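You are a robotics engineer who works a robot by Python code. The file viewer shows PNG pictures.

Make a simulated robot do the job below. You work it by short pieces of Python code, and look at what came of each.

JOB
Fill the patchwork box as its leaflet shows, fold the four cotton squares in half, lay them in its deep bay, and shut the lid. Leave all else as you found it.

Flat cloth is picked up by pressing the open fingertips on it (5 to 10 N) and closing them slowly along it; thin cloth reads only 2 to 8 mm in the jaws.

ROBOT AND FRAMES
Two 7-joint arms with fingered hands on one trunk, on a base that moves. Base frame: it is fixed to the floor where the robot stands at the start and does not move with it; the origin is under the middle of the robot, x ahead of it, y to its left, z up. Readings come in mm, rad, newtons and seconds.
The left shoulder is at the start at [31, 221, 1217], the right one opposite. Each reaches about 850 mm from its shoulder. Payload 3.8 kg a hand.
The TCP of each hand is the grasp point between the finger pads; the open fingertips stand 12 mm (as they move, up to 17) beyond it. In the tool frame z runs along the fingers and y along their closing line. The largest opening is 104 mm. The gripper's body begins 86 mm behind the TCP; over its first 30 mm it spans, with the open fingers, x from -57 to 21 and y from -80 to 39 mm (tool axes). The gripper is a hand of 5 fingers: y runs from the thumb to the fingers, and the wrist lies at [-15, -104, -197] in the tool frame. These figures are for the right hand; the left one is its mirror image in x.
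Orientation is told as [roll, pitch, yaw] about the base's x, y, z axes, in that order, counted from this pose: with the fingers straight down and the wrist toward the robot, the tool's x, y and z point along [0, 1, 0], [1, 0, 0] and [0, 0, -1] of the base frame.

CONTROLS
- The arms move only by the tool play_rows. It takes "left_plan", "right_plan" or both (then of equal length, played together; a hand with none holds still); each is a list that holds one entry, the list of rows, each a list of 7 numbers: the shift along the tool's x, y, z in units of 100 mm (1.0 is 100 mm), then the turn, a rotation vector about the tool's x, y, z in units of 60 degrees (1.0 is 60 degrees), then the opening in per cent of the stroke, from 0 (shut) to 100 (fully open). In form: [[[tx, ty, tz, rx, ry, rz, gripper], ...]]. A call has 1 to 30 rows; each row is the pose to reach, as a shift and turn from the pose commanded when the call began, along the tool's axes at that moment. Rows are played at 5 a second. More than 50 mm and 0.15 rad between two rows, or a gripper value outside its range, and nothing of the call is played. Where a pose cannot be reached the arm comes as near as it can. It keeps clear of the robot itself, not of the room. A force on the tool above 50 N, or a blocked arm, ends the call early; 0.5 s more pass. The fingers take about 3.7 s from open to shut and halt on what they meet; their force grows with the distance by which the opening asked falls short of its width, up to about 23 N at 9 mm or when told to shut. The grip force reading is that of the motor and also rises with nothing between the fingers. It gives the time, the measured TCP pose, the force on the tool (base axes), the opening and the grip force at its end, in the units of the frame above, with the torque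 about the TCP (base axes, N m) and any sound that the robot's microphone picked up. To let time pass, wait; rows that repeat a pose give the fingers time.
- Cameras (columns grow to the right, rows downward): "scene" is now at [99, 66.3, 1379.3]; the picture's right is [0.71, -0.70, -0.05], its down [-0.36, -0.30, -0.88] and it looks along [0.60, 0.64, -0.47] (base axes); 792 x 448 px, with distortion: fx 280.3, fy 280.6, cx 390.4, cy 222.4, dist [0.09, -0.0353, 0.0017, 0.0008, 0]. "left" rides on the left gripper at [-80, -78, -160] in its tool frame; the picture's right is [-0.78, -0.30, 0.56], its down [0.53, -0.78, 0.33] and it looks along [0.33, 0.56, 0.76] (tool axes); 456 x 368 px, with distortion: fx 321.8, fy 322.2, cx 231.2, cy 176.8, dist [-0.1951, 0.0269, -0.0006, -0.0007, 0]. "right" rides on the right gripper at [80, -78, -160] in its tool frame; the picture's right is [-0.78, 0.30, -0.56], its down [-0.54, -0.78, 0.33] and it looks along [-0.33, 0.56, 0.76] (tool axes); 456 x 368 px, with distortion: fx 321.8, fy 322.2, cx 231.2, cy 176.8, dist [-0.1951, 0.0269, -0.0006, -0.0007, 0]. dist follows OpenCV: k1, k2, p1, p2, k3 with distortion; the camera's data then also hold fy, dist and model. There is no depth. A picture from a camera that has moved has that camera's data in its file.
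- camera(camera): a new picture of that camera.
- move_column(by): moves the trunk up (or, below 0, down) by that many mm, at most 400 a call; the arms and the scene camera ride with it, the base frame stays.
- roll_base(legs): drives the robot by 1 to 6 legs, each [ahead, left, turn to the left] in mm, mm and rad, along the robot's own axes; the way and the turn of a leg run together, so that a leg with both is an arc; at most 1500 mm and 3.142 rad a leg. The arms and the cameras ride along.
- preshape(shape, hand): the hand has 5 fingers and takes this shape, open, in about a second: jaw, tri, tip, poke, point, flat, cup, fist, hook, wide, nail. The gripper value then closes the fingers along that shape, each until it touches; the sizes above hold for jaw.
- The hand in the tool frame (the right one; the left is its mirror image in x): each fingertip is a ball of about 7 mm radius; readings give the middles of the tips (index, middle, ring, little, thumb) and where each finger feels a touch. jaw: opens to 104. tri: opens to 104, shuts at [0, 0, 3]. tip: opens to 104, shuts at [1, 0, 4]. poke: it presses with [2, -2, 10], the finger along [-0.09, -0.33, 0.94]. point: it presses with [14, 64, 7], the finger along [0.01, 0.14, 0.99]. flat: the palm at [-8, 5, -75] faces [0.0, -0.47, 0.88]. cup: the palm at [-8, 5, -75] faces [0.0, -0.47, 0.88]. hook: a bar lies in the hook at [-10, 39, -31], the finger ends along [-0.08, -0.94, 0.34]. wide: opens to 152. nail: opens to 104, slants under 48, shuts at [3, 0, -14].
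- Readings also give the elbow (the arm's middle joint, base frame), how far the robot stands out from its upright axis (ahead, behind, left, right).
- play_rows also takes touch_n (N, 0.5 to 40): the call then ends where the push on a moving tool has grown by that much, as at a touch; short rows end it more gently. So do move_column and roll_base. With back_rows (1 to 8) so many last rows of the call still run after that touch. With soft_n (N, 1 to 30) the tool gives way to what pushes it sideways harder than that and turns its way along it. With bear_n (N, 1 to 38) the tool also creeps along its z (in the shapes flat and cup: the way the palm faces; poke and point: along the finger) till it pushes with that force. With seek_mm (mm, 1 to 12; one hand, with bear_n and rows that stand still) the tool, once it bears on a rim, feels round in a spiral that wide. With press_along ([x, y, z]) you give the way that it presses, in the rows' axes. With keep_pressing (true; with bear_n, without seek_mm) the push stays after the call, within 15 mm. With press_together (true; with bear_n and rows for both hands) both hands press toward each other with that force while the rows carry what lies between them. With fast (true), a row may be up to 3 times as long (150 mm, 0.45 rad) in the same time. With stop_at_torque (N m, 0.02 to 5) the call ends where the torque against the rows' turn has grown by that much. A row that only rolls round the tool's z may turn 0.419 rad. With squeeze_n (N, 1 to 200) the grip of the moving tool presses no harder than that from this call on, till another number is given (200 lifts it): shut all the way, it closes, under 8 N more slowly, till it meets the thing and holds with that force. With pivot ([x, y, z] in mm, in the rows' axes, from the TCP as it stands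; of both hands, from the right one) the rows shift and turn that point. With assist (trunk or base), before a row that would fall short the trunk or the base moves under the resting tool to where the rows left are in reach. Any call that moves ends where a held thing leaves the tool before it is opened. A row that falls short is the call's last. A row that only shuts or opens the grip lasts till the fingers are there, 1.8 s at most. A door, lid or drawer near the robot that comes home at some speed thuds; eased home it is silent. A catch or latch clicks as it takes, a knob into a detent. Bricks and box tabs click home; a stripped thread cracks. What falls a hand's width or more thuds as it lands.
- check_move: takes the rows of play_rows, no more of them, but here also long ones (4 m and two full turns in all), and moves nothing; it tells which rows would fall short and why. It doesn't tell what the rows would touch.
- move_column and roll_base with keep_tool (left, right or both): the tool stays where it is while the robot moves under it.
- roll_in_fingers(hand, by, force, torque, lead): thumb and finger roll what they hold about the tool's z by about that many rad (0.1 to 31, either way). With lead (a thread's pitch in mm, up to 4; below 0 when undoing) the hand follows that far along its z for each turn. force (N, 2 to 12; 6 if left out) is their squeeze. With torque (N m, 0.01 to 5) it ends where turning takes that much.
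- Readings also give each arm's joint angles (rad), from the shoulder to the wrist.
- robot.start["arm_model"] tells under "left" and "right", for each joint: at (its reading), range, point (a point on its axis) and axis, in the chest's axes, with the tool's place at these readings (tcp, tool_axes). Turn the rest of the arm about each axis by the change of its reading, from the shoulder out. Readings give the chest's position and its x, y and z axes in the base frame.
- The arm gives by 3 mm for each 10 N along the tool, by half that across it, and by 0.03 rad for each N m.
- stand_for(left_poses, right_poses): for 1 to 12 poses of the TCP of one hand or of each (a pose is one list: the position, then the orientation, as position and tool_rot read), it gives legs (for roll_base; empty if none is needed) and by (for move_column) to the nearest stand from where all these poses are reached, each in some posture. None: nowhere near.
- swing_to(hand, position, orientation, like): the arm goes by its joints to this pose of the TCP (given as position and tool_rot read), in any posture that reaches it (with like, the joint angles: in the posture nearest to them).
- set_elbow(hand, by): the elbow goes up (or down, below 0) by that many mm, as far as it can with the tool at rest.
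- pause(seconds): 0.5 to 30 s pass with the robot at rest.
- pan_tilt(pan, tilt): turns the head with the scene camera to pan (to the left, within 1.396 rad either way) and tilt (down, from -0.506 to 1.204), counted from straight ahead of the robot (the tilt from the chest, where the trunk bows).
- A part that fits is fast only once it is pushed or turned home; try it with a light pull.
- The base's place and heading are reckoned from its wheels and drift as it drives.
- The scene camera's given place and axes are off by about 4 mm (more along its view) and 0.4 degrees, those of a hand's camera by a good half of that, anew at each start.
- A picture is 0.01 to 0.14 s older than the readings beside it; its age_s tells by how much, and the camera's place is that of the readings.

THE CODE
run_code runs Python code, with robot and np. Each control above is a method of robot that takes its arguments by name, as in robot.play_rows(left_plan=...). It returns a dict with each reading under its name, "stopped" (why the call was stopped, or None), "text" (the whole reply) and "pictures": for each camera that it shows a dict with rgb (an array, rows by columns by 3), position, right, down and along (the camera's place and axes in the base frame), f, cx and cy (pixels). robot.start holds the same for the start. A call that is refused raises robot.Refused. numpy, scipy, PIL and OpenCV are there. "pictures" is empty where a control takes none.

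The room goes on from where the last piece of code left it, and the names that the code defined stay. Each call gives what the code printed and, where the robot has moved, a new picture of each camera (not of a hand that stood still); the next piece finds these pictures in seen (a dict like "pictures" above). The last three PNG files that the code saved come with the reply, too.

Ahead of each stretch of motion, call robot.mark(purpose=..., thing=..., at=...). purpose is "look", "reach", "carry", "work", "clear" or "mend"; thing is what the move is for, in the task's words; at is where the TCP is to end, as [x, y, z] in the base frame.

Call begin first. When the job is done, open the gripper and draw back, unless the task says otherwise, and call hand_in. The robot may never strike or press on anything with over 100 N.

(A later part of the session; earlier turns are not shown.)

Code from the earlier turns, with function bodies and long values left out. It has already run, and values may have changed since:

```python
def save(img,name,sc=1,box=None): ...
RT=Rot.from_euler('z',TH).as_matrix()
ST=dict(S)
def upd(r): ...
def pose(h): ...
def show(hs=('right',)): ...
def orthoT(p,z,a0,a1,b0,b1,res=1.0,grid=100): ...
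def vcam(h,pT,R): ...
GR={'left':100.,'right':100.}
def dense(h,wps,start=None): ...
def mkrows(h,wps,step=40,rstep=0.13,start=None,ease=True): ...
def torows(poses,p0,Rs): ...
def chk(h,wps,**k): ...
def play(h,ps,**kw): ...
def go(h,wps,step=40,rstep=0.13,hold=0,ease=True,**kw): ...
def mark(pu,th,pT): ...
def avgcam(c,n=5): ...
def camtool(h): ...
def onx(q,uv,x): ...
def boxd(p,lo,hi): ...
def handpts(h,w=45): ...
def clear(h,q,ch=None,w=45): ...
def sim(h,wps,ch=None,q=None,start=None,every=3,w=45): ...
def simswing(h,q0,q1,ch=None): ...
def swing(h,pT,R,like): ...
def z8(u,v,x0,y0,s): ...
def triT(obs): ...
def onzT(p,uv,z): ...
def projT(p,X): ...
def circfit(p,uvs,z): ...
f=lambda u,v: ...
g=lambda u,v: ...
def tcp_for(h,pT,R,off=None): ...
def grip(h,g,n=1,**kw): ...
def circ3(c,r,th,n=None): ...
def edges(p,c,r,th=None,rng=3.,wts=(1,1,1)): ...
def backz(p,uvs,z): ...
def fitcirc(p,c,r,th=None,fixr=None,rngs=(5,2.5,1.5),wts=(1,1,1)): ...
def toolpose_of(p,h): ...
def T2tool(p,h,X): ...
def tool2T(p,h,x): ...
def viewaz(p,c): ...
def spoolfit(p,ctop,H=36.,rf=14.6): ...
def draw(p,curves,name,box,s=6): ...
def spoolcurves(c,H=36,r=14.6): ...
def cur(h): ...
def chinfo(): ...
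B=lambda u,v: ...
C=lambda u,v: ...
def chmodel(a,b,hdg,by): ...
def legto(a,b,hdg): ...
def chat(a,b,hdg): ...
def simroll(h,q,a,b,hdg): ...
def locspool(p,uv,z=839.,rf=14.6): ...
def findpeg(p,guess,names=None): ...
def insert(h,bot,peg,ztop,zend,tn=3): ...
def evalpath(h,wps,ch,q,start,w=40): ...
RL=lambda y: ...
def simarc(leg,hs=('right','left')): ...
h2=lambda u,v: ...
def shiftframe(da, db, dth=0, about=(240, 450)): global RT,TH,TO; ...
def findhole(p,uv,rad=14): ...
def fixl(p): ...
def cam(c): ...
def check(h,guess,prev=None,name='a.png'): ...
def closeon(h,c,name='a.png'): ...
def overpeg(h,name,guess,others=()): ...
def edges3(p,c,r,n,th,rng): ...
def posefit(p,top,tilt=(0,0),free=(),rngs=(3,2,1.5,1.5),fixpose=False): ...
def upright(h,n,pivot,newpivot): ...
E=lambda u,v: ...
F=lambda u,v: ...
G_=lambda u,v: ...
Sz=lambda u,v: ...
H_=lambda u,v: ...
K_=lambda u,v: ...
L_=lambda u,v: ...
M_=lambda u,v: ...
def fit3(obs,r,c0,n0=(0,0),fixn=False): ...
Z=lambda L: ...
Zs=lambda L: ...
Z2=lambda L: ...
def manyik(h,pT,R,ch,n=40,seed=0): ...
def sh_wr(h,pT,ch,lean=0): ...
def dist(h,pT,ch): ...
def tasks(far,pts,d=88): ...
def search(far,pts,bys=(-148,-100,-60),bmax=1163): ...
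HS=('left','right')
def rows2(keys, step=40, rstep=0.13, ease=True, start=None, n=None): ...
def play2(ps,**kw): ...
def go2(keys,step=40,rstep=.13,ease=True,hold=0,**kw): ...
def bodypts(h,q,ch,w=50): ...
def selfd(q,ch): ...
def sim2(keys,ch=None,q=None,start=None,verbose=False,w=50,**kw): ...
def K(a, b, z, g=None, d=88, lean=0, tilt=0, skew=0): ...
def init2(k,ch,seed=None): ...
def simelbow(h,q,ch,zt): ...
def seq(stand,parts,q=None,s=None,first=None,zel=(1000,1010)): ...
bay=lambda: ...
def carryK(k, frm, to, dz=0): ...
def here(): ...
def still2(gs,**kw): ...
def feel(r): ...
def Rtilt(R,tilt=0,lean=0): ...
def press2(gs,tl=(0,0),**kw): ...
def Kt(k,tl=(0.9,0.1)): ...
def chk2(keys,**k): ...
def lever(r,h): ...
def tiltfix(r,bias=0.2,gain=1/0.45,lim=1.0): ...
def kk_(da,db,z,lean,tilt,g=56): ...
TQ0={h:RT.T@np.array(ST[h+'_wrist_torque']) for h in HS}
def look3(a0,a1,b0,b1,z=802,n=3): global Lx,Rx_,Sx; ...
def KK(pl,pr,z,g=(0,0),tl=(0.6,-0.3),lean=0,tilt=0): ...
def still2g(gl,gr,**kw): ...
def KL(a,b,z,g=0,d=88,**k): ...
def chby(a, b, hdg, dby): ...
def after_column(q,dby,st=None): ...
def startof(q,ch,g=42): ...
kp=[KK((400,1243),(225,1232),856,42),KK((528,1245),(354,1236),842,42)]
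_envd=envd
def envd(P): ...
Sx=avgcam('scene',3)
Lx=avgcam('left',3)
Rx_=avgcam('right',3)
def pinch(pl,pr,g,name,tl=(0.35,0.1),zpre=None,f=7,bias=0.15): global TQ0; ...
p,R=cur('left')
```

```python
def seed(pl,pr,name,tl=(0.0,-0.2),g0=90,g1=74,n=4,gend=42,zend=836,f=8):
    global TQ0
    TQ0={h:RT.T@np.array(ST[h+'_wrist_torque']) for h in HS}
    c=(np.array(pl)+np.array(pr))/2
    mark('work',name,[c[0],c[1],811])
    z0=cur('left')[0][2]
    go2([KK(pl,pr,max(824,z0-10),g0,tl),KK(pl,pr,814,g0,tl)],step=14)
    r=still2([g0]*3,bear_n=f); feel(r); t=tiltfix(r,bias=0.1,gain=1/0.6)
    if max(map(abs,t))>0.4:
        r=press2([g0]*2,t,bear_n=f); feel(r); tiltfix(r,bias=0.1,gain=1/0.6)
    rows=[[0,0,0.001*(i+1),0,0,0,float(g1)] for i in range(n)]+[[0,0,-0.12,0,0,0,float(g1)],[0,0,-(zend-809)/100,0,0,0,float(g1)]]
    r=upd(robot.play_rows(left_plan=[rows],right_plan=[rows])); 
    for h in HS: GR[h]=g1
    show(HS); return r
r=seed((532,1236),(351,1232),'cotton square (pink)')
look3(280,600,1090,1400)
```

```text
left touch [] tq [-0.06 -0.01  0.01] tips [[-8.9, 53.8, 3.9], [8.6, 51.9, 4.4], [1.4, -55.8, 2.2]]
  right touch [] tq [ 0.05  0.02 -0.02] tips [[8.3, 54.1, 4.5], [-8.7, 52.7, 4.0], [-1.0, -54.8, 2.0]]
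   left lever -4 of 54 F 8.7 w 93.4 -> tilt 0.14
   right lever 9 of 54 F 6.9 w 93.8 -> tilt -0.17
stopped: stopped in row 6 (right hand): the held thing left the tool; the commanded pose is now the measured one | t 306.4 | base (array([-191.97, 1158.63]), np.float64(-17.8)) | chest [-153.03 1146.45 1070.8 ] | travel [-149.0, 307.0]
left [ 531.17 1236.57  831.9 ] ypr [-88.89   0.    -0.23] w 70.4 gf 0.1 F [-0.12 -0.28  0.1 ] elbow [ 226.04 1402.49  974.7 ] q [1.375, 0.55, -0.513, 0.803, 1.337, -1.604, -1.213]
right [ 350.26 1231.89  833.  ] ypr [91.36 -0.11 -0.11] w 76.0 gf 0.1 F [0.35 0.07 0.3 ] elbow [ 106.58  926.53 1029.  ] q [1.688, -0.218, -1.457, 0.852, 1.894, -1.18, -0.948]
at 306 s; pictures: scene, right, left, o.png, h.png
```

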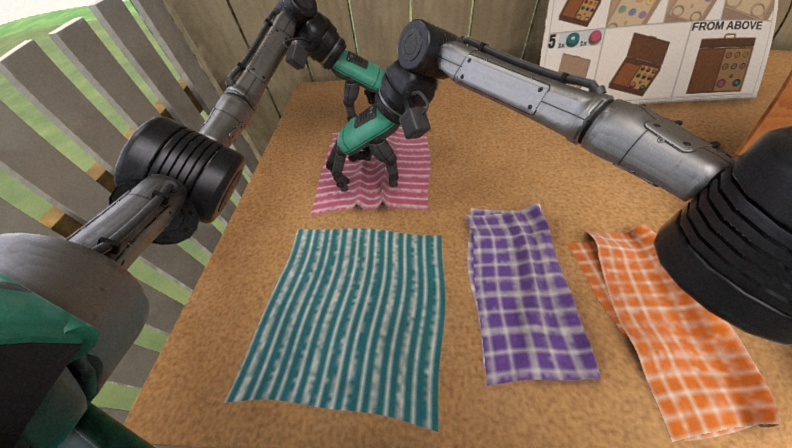

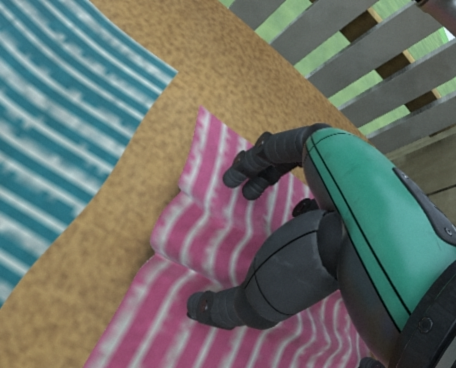

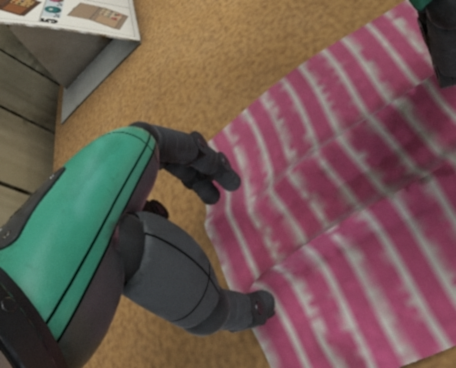

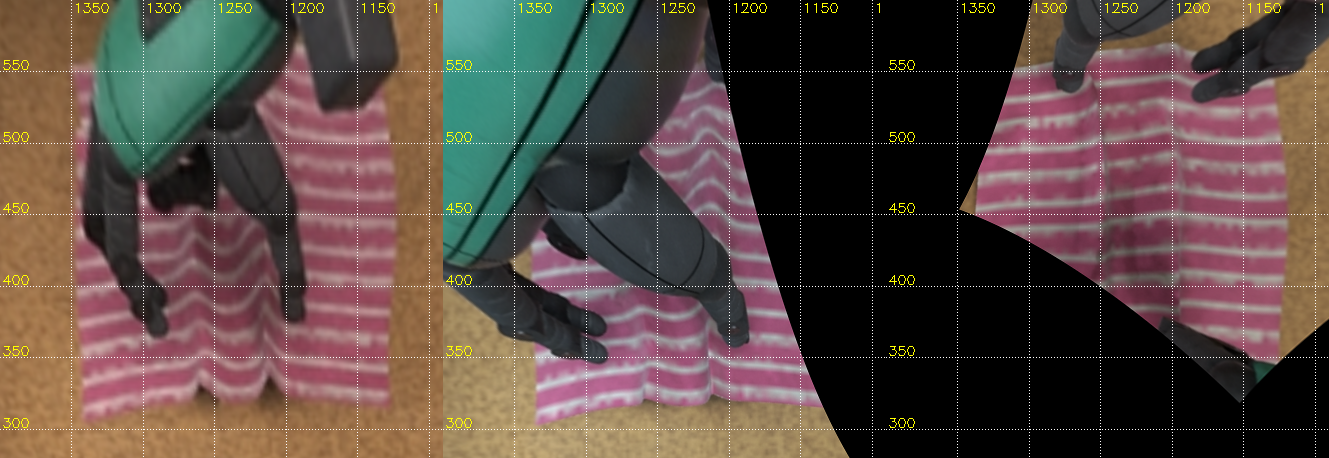

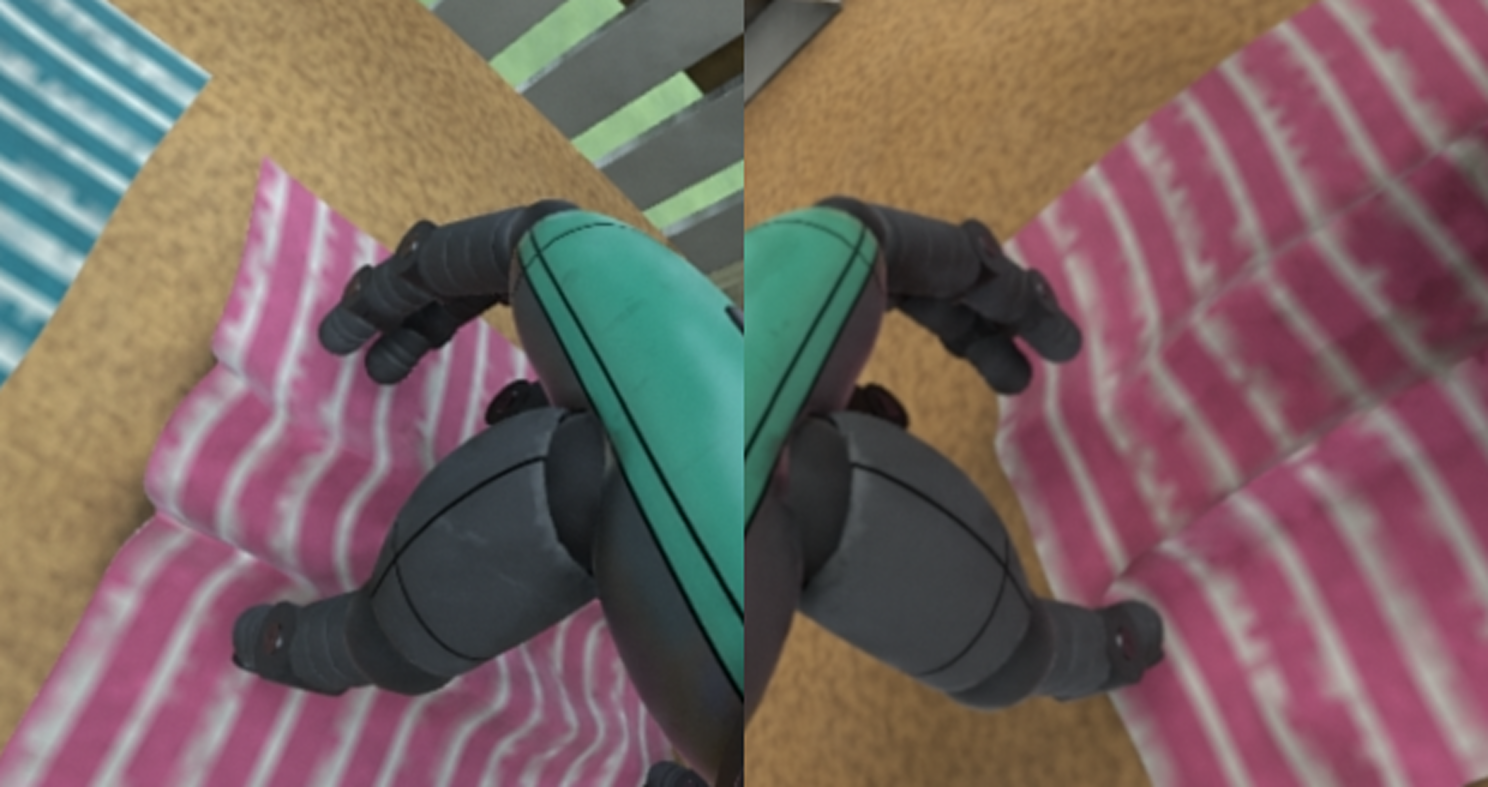

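```python
mark('work','cotton square (pink)',[441,1231,811])
pl,pr=(532,1231.5),(351,1231)
go2([KK(pl,pr,836,(37,31),(0.1,-0.2))],hold=0); still2g([37],[31])
go2([KK(pl,pr,824,(37,31),(0.1,-0.2)),KK(pl,pr,813,(37,31),(0.1,-0.2))],step=7)
show(HS)
look3(280,600,1090,1400)
```

```text
stopped: None | t 309.9 | base (array([-191.84, 1158.68]), np.float64(-17.8)) | chest [-153.93 1146.39 1071.  ] | travel [-149.0, 307.0]
left [ 532.25 1231.44  813.1 ] ypr [-89.81   0.     0.29] w 38.6 gf 0.0 F [ 0.18 -0.08  0.1 ] elbow [ 225.01 1397.49  969.  ] q [1.356, 0.532, -0.515, 0.777, 1.328, -1.574, -1.255]
right [ 350.08 1230.44  812.7 ] ypr [89.93 -0.11 -0.11] w 27.9 gf 1.9 F [ 0.46 -0.2   0.7 ] elbow [ 104.99  922.53 1017.9 ] q [1.649, -0.208, -1.47, 0.864, 1.862, -1.141, -0.932]
at 310 s; pictures: scene, right, left, o.png, h.png
```

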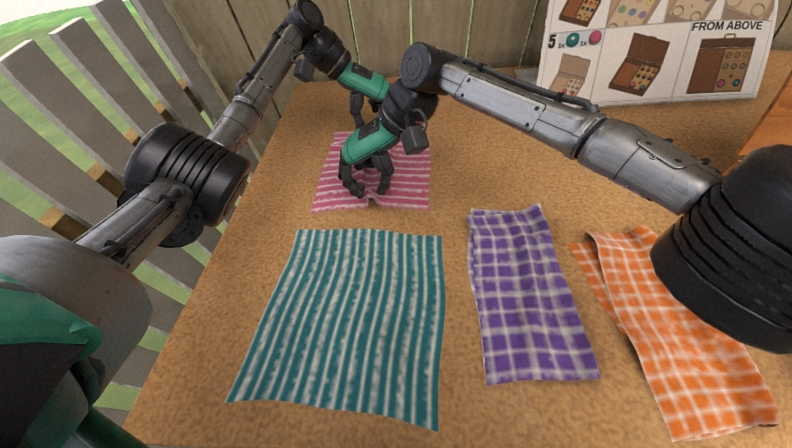

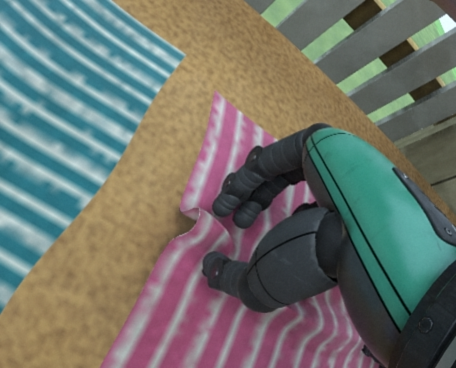

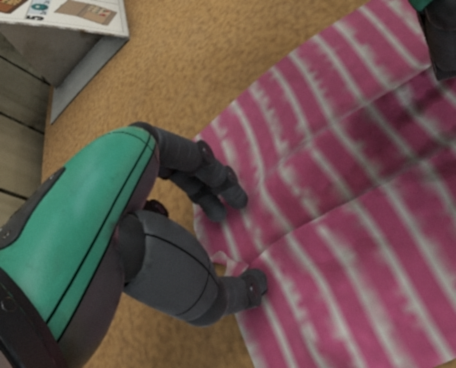

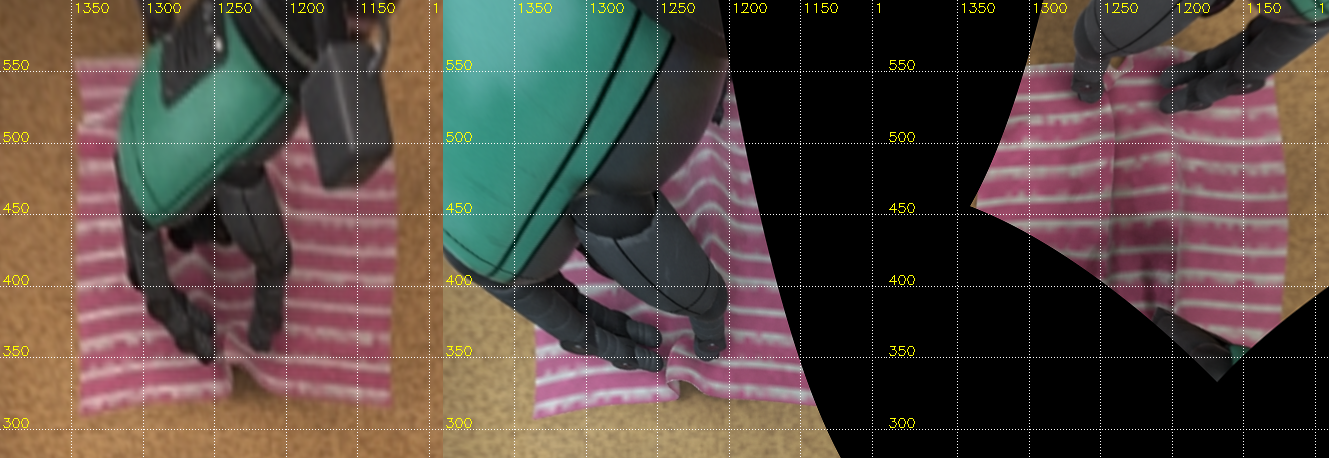

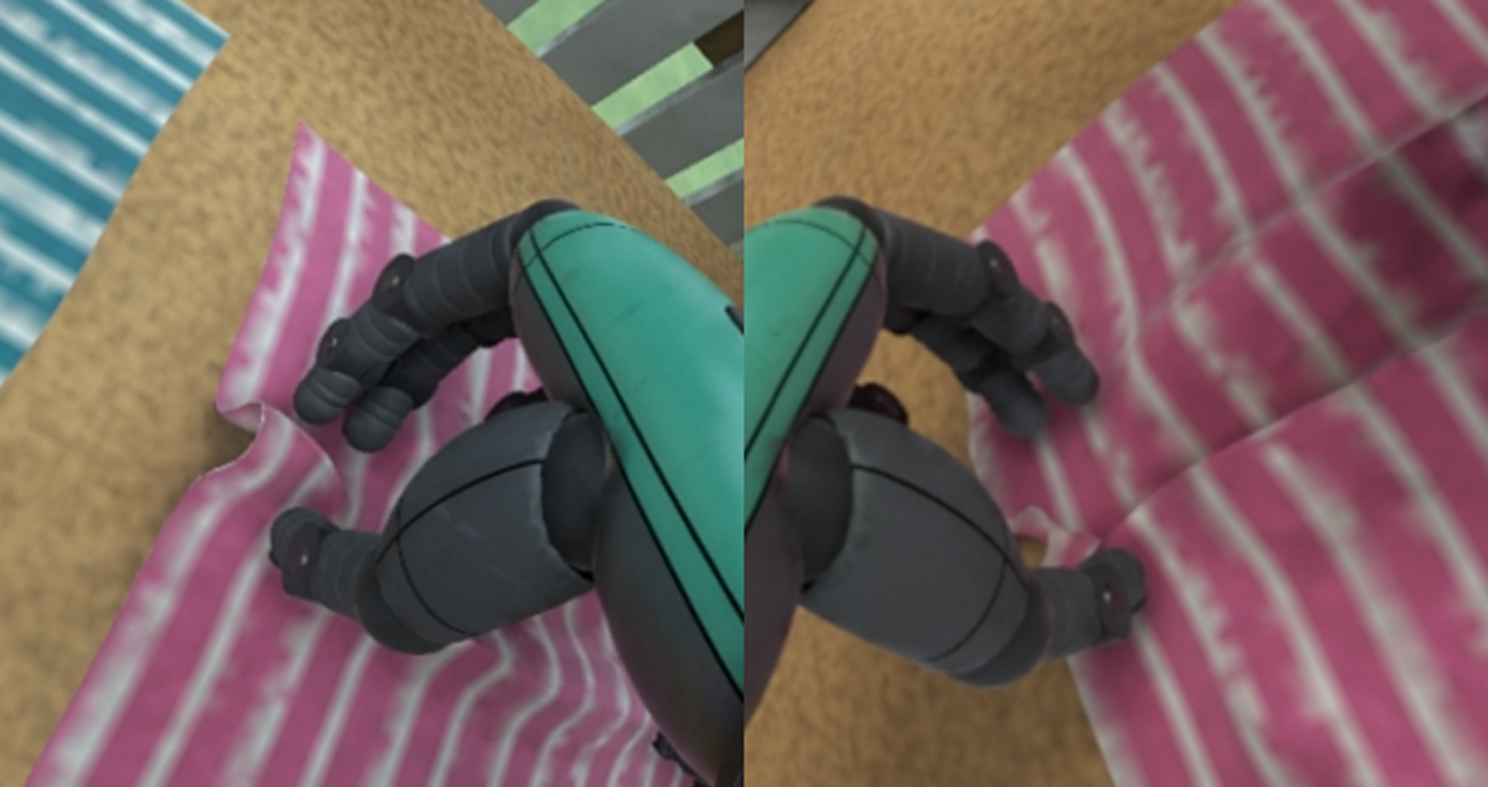

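```python
r=still2g([37]*2,[27]*2,bear_n=5); feel(r)
r=still2([0,0],bear_n=5); show(HS); feel(r)
look3(280,600,1090,1400)
```

```text
left touch [None, None, None, None, [-3.0, -31.0, 12.0]] tq [0.01 0.05 0.01] tips [[-10.0, 26.4, 3.9], [8.4, 27.1, 4.2], [0.0, -28.0, 2.8]]
  right touch [] tq [-0.08  0.07  0.03] tips [[8.9, 19.4, 4.3], [-8.9, 20.7, 3.0], [-0.4, -19.9, 1.9]]
stopped: None | t 314.0 | base (array([-191.88, 1158.59]), np.float64(-17.8)) | chest [-154.35 1146.68 1071.1 ] | travel [-149.0, 307.0]
left [ 531.72 1232.75  810.5 ] ypr [-89.81   0.11   0.4 ] w 0.0 gf 23.4 F [-0.18  2.14  4.4 ] elbow [ 224.22 1397.94  967.9 ] q [1.351, 0.532, -0.515, 0.775, 1.326, -1.571, -1.26]
right [ 350.45 1231.05  810.6 ] ypr [89.93 -0.23 -0.17] w 0.0 gf 22.5 F [0.86 0.5  4.9 ] elbow [ 104.59  923.9  1016.3 ] q [1.644, -0.211, -1.468, 0.857, 1.859, -1.14, -0.939]
  left touch [] tq [0.05 0.03 0.  ] tips [[-9.2, -1.0, 2.6], [9.0, -3.8, 2.2], [-0.1, -3.8, 2.8]]
  right touch [] tq [-0.03  0.    0.04] tips [[9.1, -1.1, 2.8], [-9.5, 2.0, 3.9], [0.6, -12.9, 3.1]]
at 314 s; pictures: scene, right, left, o.png, h.png
```

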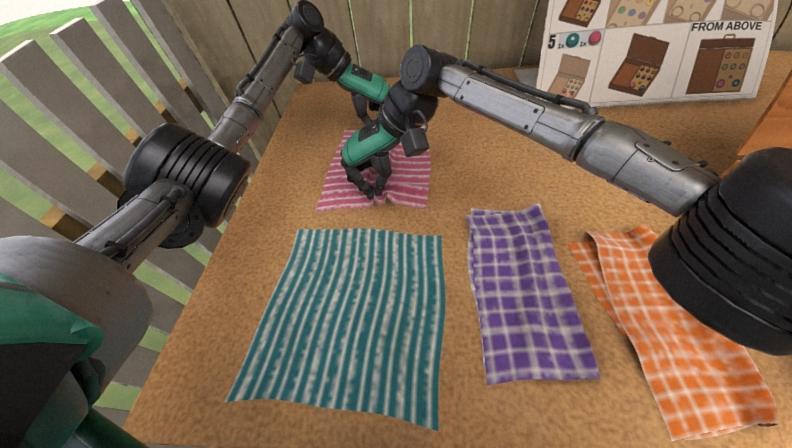

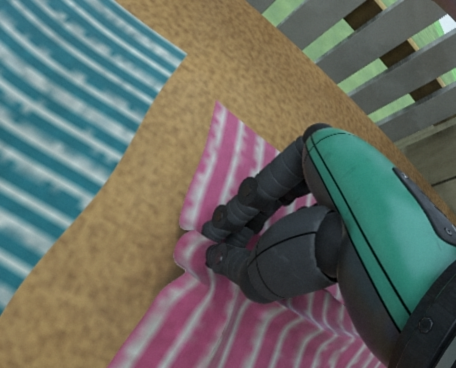

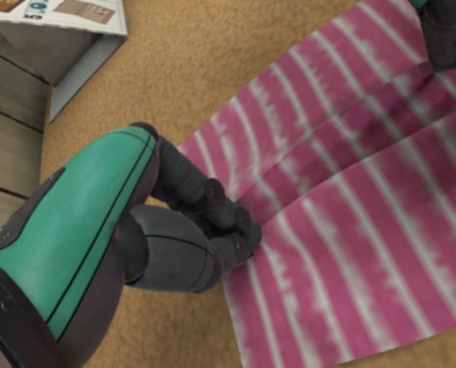

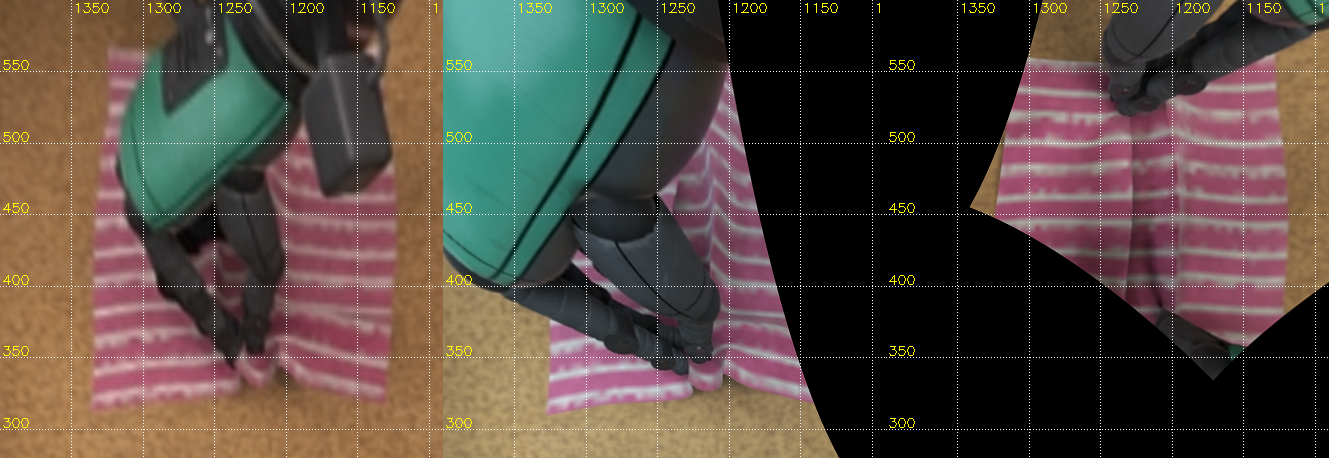

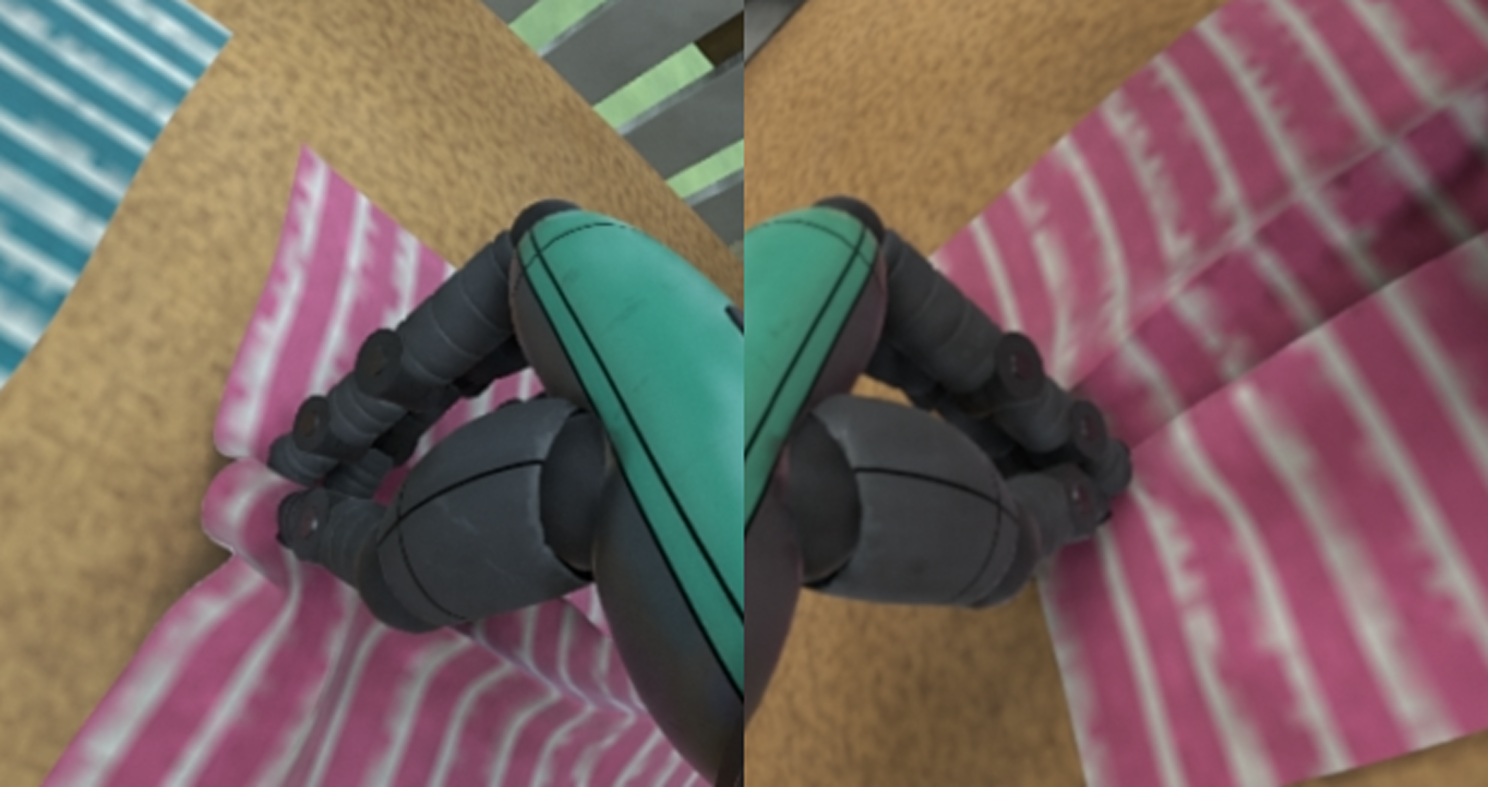

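```python
mark('work','cotton square (pink)',[441,1231,842])
r=go2([KK((532,1232),(351,1231),842,0)],step=12); show(HS); feel(r)
look3(280,600,1090,1400)
```

```text
stopped: None | t 315.8 | base (array([-191.88, 1158.59]), np.float64(-17.8)) | chest [-153.39 1146.38 1071.2 ] | travel [-149.0, 307.0]
left [ 533.17 1231.05  841.  ] ypr [-89.69  -0.97  -0.11] w 0.0 gf 8.8 F [ 0.54 -0.01  0.  ] elbow [ 228.39 1397.26  980.  ] q [1.4, 0.532, -0.503, 0.773, 1.335, -1.616, -1.23]
right [ 351.68 1230.63  840.1 ] ypr [90.5  -0.29  0.29] w 0.0 gf 23.2 F [0.29 0.42 0.4 ] elbow [ 106.71  924.3  1036.9 ] q [1.719, -0.215, -1.491, 0.85, 1.946, -1.166, -0.935]
  left touch [] tq [-0.03  0.07 -0.03] tips [[-9.1, 2.5, 3.6], [8.6, -0.9, 1.6], [-1.3, -4.9, 2.5]]
  right touch [] tq [-0.09  0.02  0.02] tips [[9.1, -1.1, 2.8], [-9.4, -0.1, 3.8], [1.4, -11.6, 2.9]]
at 316 s; pictures: scene, right, left, o.png, h.png
```

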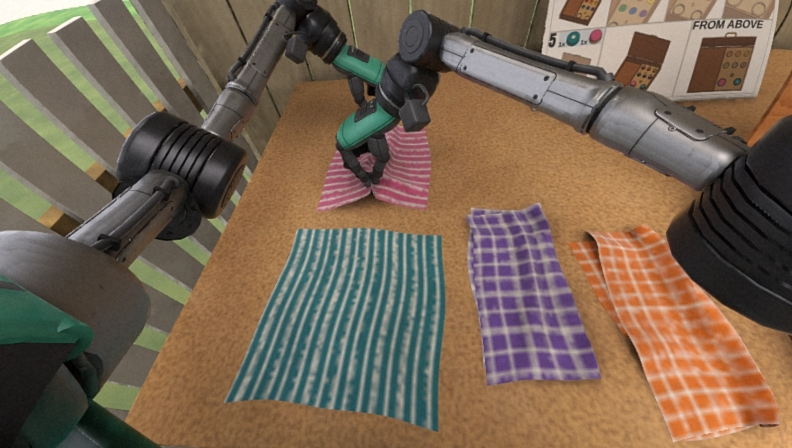

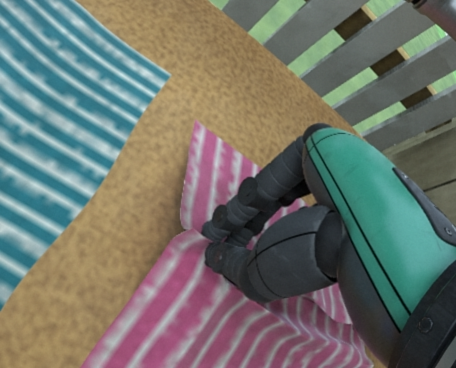

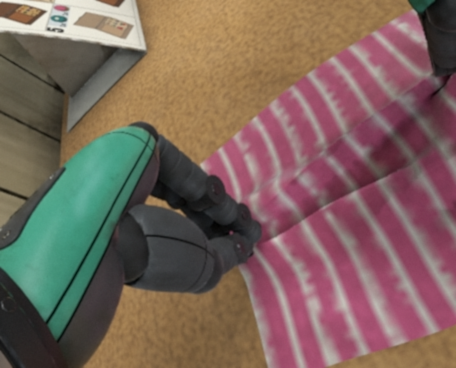

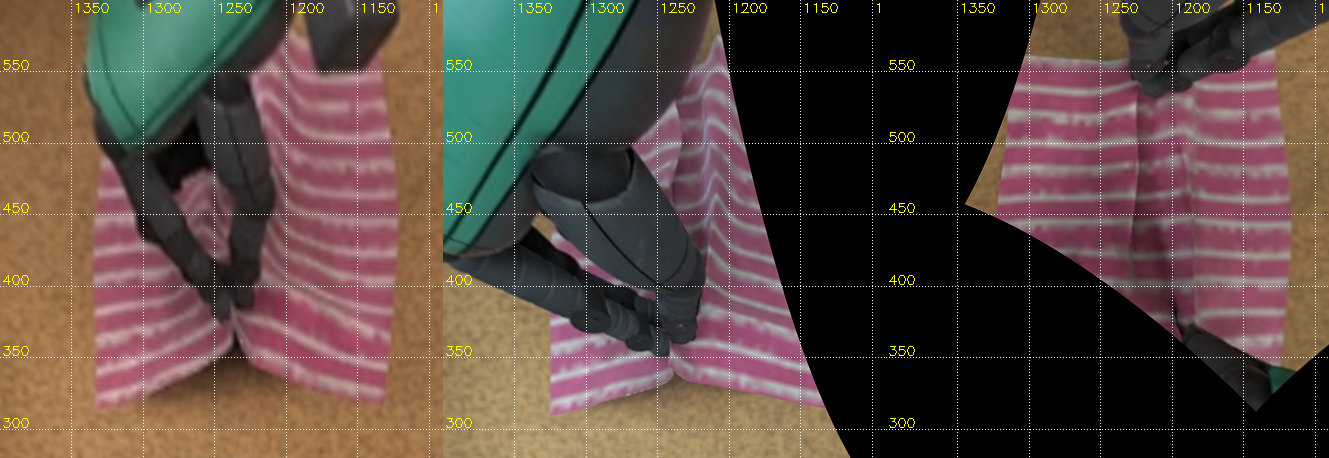

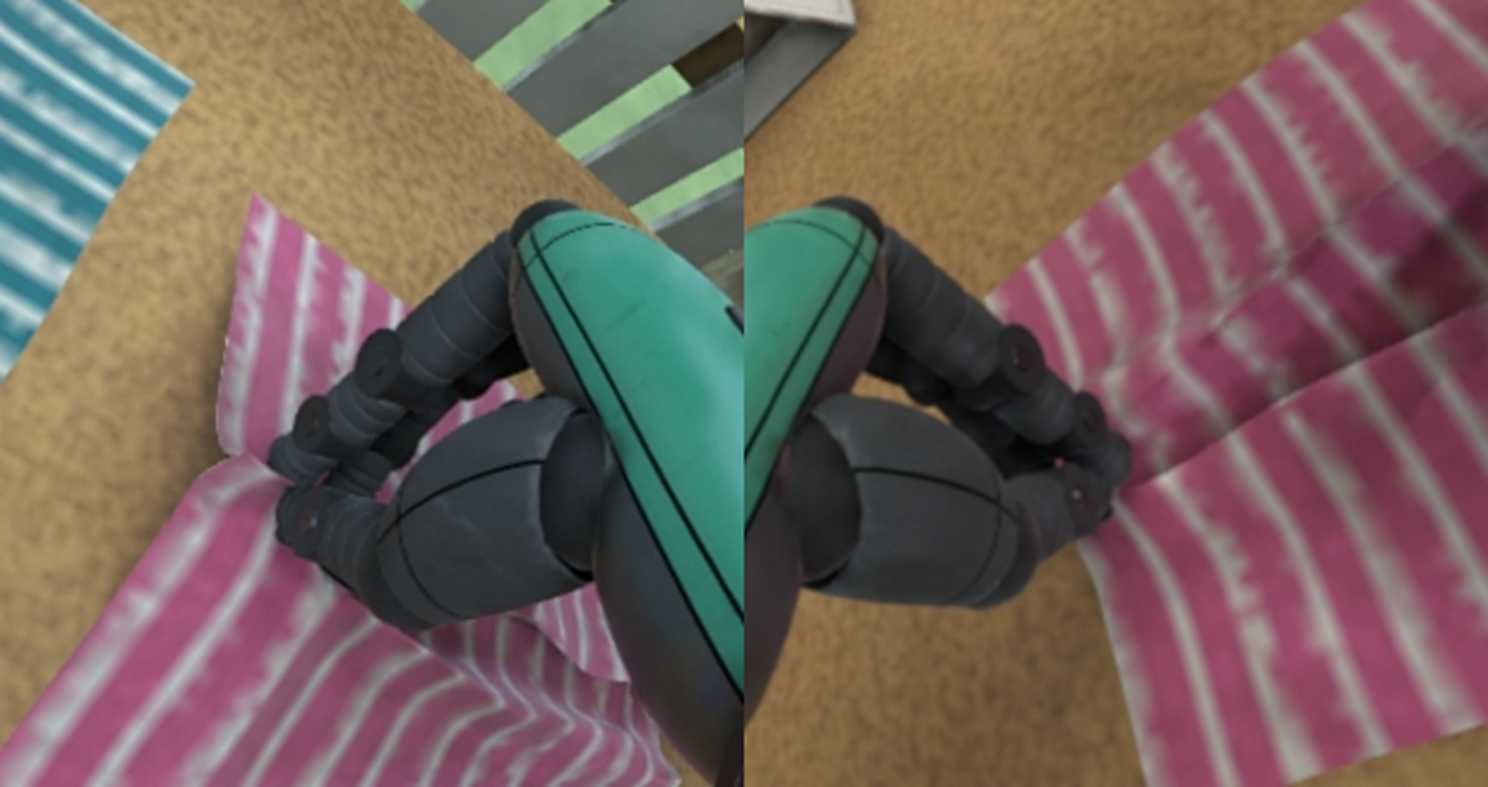

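```python
mark('mend','cotton square (pink)',[530,1219,811])
k=KK((530,1219),(351,1231),811,0,(0.2,0)); R=k['left'][1]
R=KK((530,1225),(351,1231),811,0,(0.2,0))['left'][1]
go('left',[([530,1219,838],R,30)]); grip('left',48)
go('left',[([530,1219,812.5],R,48)],step=10)
r=grip('left',48,2,bear_n=4); feel(r)
r=grip('left',0,2,bear_n=4); show(HS); feel(r)
look3(280,600,1090,1400)
```

```text
left touch [] tq [-0.03  0.05 -0.02] tips [[-9.0, 31.8, 3.7], [9.2, 32.4, 3.9], [0.2, -32.5, 2.5]]
  right touch [] tq [-0.04  0.06  0.04] tips [[9.1, -1.1, 2.8], [-9.4, -0.1, 3.8], [1.4, -11.6, 2.9]]
stopped: None | t 323.1 | base (array([-191.93, 1158.72]), np.float64(-17.8)) | chest [-153.89 1146.49 1071.1 ] | travel [-149.0, 307.0]
left [ 529.55 1219.45  811.4 ] ypr [-91.87  -0.11   0.29] w 0.0 gf 22.9 F [-0.5   0.86  2.9 ] elbow [ 227.05 1389.24  970.  ] q [1.365, 0.501, -0.515, 0.754, 1.318, -1.583, -1.281]
right [ 350.96 1230.72  839.4 ] ypr [90.5  -0.23  0.29] w 0.0 gf 22.9 F [0.35 0.07 0.4 ] elbow [ 107.1   925.22 1036.2 ] q [1.719, -0.215, -1.491, 0.85, 1.944, -1.168, -0.937]
  left touch [] tq [ 0.01  0.03 -0.01] tips [[-9.7, -0.3, 3.6], [8.6, 0.1, 2.8], [0.0, -12.1, 2.9]]
  right touch [] tq [-0.04  0.04  0.02] tips [[9.1, -1.1, 2.8], [-9.4, -0.1, 3.8], [1.4, -11.6, 2.9]]
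at 323 s; pictures: scene, left, o.png, h.png
```

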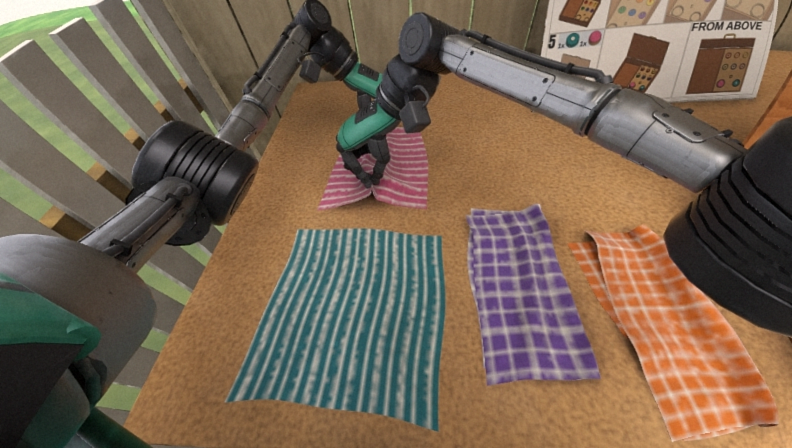

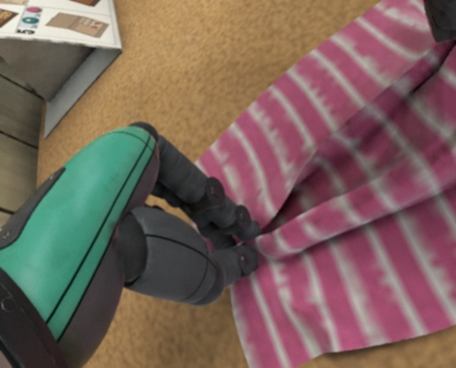

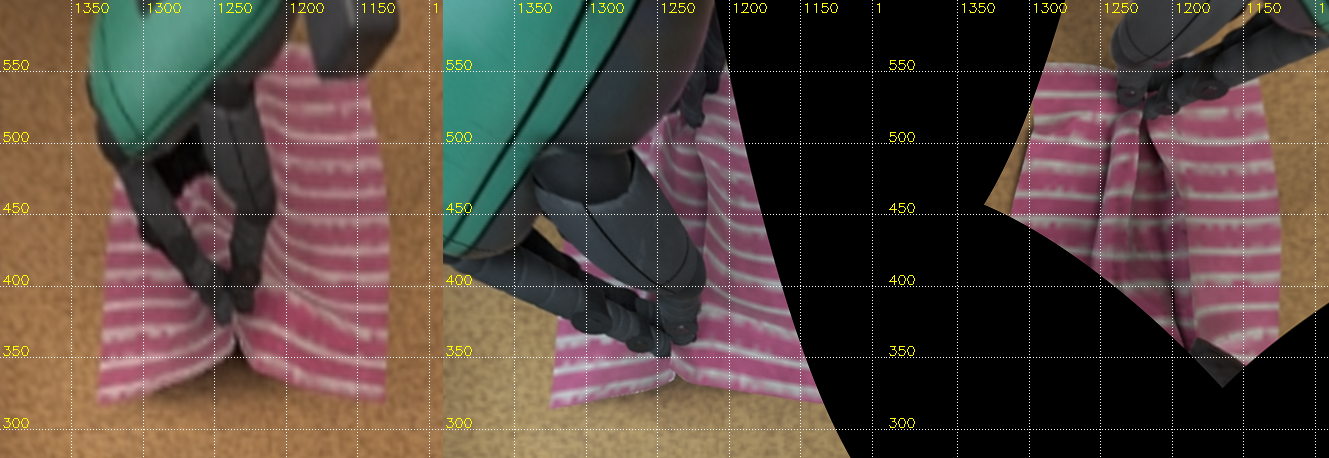

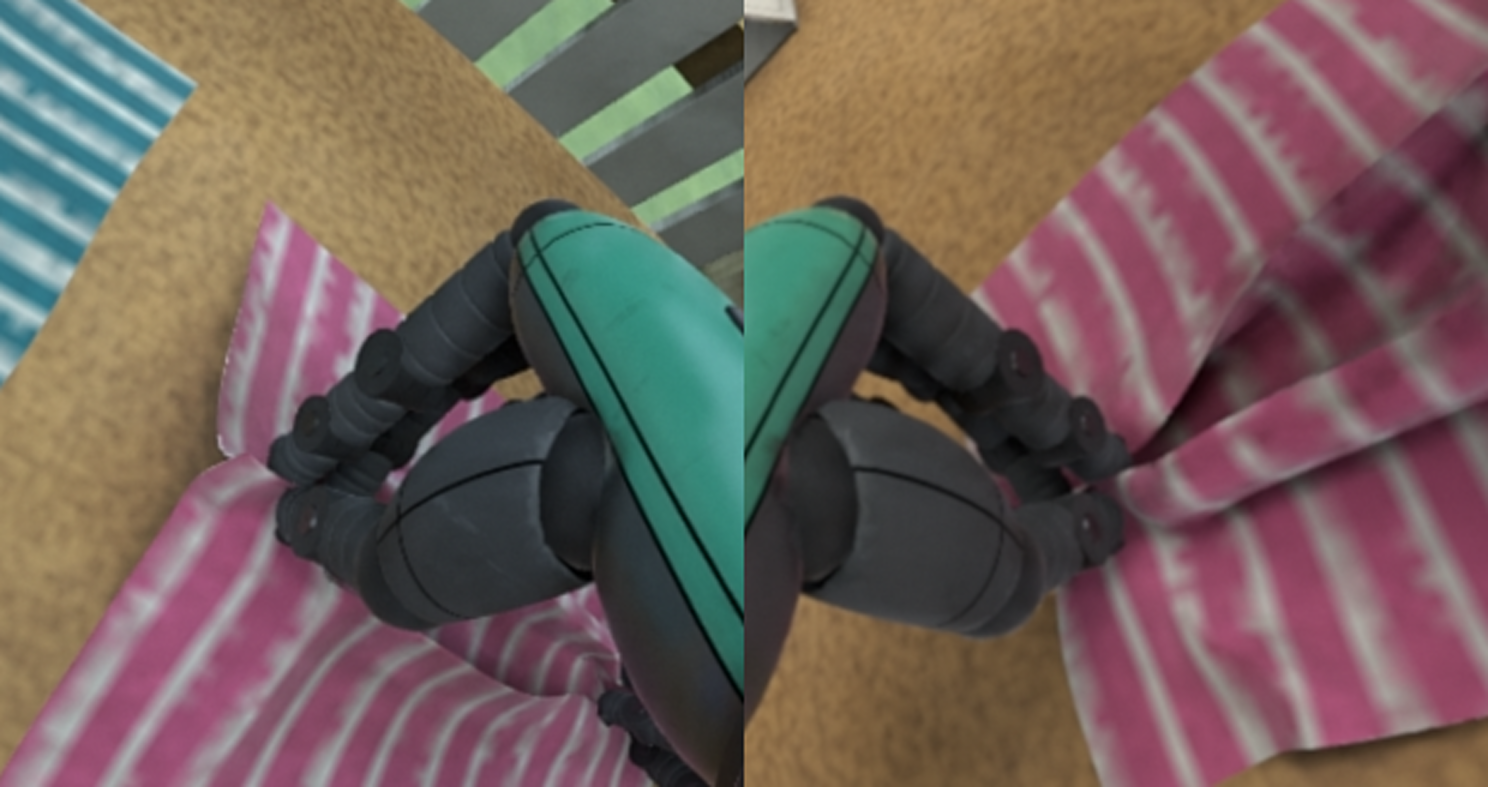

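```python
mark('work','cotton square (pink)',[430,1232,945])
r=go2([KK((530,1222),(351,1231),(845,852)),KK((526,1228),(345,1232),895),KK((519,1234),(337,1234),946)],step=22)
show(HS); feel(r)
Sx=avgcam('scene',4); Lx=avgcam('left',4); Rx_=avgcam('right',4)
save(np.hstack([Rx_['rgb'],Lx['rgb']]),'h.png',1.7); save(Sx['rgb'],'s.png',4,(270,30,490,250))
```

```text
stopped: None | t 325.2 | base (array([-191.88, 1158.59]), np.float64(-17.8)) | chest [-153.44 1146.51 1071.4 ] | travel [-149.0, 307.0]
left [ 519.4  1233.42  944.9 ] ypr [-90.49  -0.52   0.11] w 0.0 gf 23.5 F [ 0.29 -0.34  0.  ] elbow [ 235.94 1399.7  1016.8 ] q [1.538, 0.548, -0.471, 0.855, 1.328, -1.787, -1.096]
right [ 337.7  1233.53  945.6 ] ypr [89.82 -0.57  0.  ] w 0.0 gf 23.1 F [ 0.32 -0.03  0.6 ] elbow [ 105.27  912.96 1095.  ] q [1.922, -0.175, -1.454, 0.939, 2.058, -1.237, -0.806]
  left touch [] tq [ 0.02  0.04 -0.03] tips [[-9.2, 1.0, 4.1], [8.4, 0.1, 3.8], [-1.3, -11.7, 2.6]]
  right touch [] tq [-0.03  0.02  0.02] tips [[9.1, -1.1, 2.8], [-9.4, -0.1, 3.8], [1.4, -11.6, 2.9]]
at 326 s; pictures: scene, right, left, h.png, s.png
```

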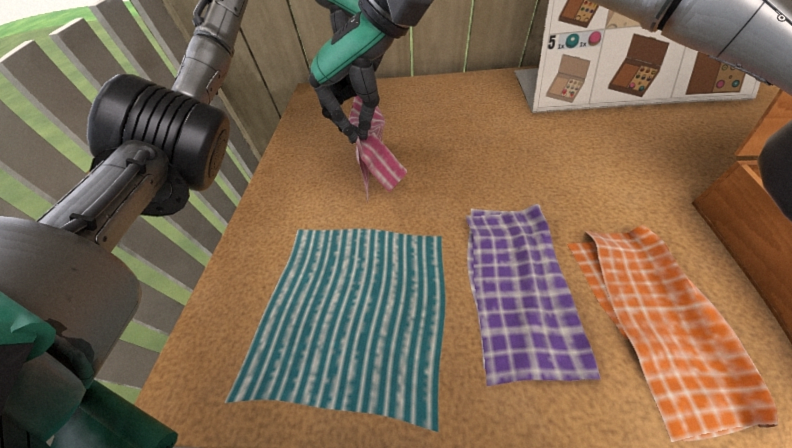

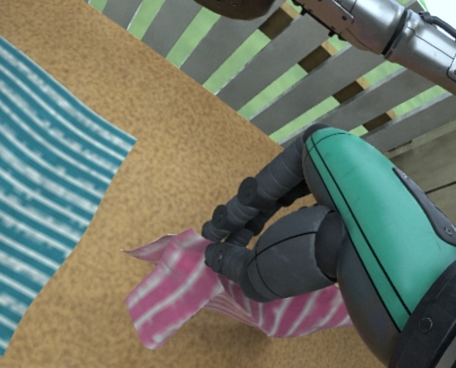

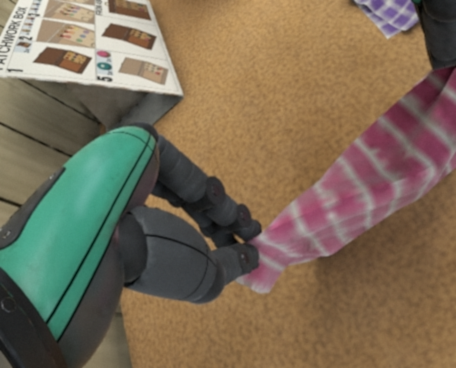

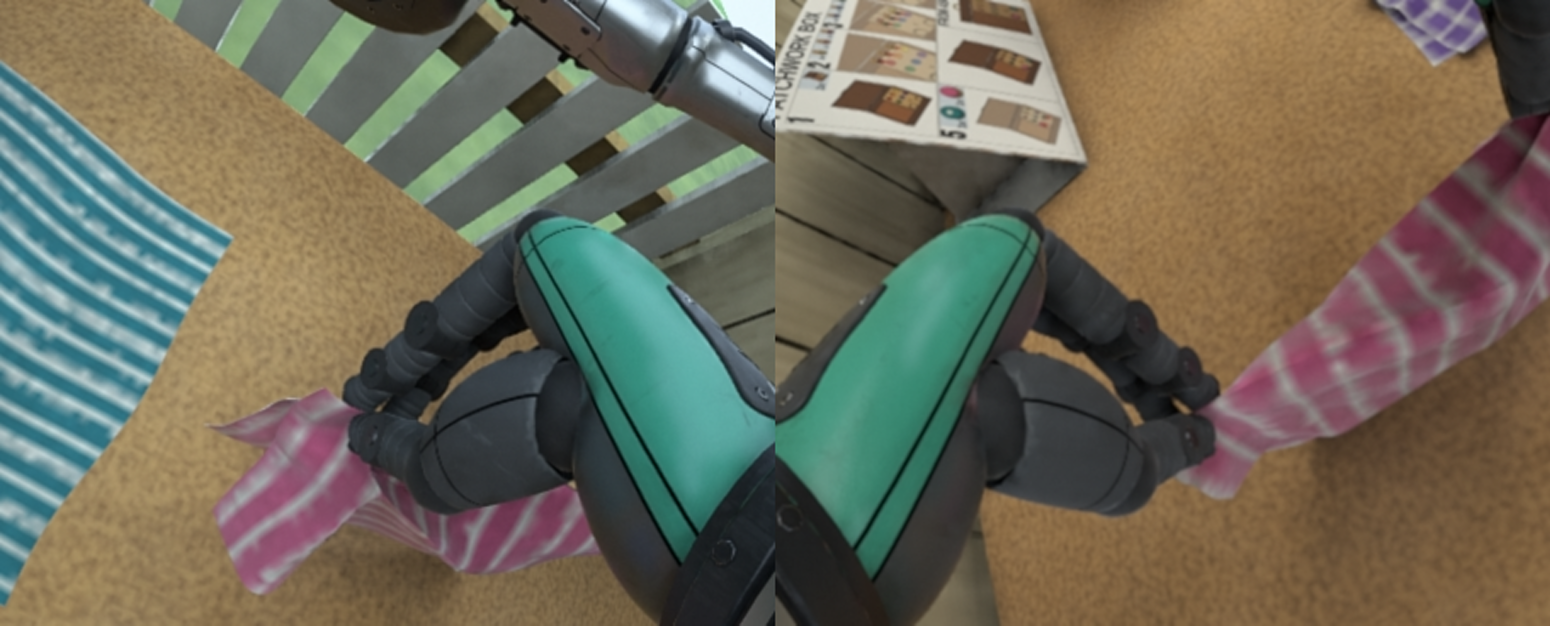

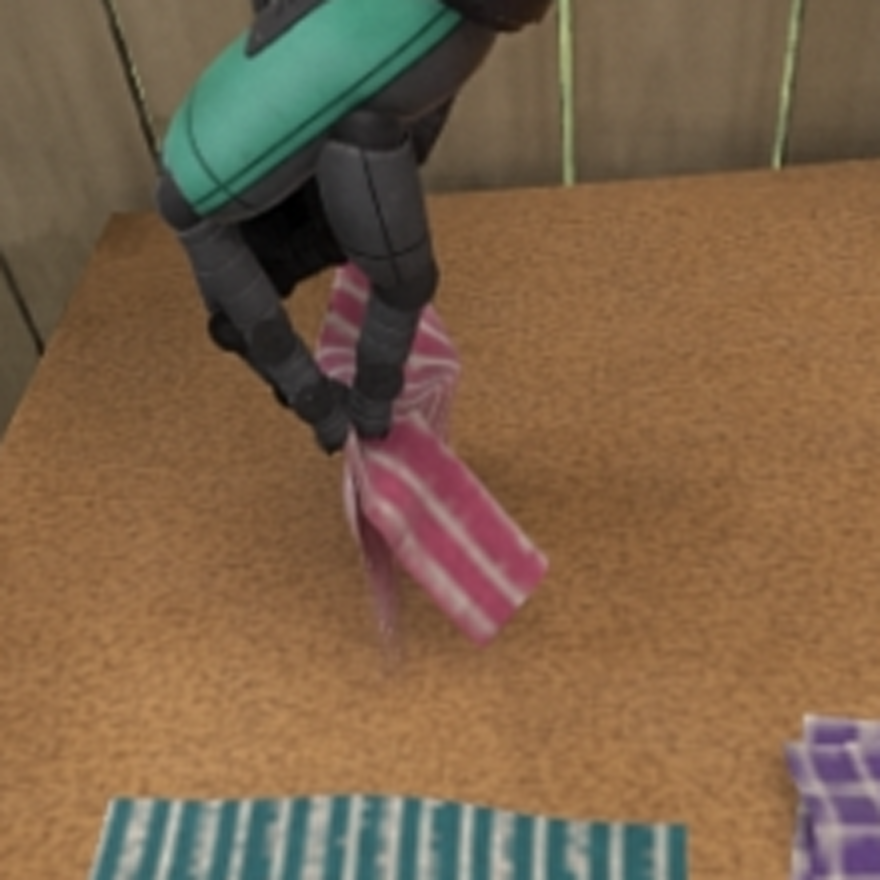

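```python
d=90.5
k1=[KL(428,1160,952,d=d),KL(428,1098,945,d=d)]
k2=[KL(428,1104,920,d=d),KL(428,1160,862,d=d),KL(428,1207,823,d=d),KL(428,1226,819,d=d)]
q,s=sim2(k1+k2)
```

```text
left {'e': 0, 'arm': (84, 'table'), 'hand': (999,), 'q4': [0.71, 0.9], 'q6': 1.77, 'dq': 0.08, 'el': [218.0, 1407.0, 956.0]} [1.29, 0.55, -0.47, 0.9, 1.33, -1.6, -1.19]
   right {'e': 0, 'arm': (130, 'table'), 'hand': (999,), 'q4': [0.99, 1.2], 'q6': 1.32, 'dq': 0.1, 'el': [106.0, 903.0, 1032.0]} [1.71, -0.14, -1.56, 0.99, 1.96, -1.08, -0.89]
   self [79 67 12] rows 10
at 326 s; pictures: none, as the robot has not moved
```

```python
mark('work','cotton square (pink)',[428,1226,819])
r=go2(k1,step=35)
r=go2(k2,step=18)
mark('clear','cotton square (pink)',[420,1215,880])
r=go2([KL(428,1226,820,25,d=d)],hold=1)
r=go2([KL(428,1226,838,35,d=d),KL(400,1222,882,50,d=d)],step=25)
show(HS)
look3(270,600,1040,1340,805)
```

```text
stopped: None | t 332.2 | base (array([-191.88, 1158.59]), np.float64(-17.8)) | chest [-153.57 1146.46 1071.3 ] | travel [-149.0, 307.0]
left [ 490.37 1222.61  882.  ] ypr [-89.81  -0.92   0.17] w 50.5 gf 0.0 F [ 0.28 -0.12  0.2 ] elbow [ 213.35 1428.62  958.1 ] q [1.274, 0.623, -0.431, 1.148, 1.377, -1.688, -1.005]
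right [ 310.   1220.73  882.5 ] ypr [90.16 -0.63 -0.11] w 50.3 gf 0.0 F [0.13 0.05 0.8 ] elbow [ 102.7   871.58 1063.2 ] q [1.817, -0.033, -1.517, 1.206, 1.976, -1.108, -0.744]
at 332 s; pictures: scene, right, left, o.png, h.png
```

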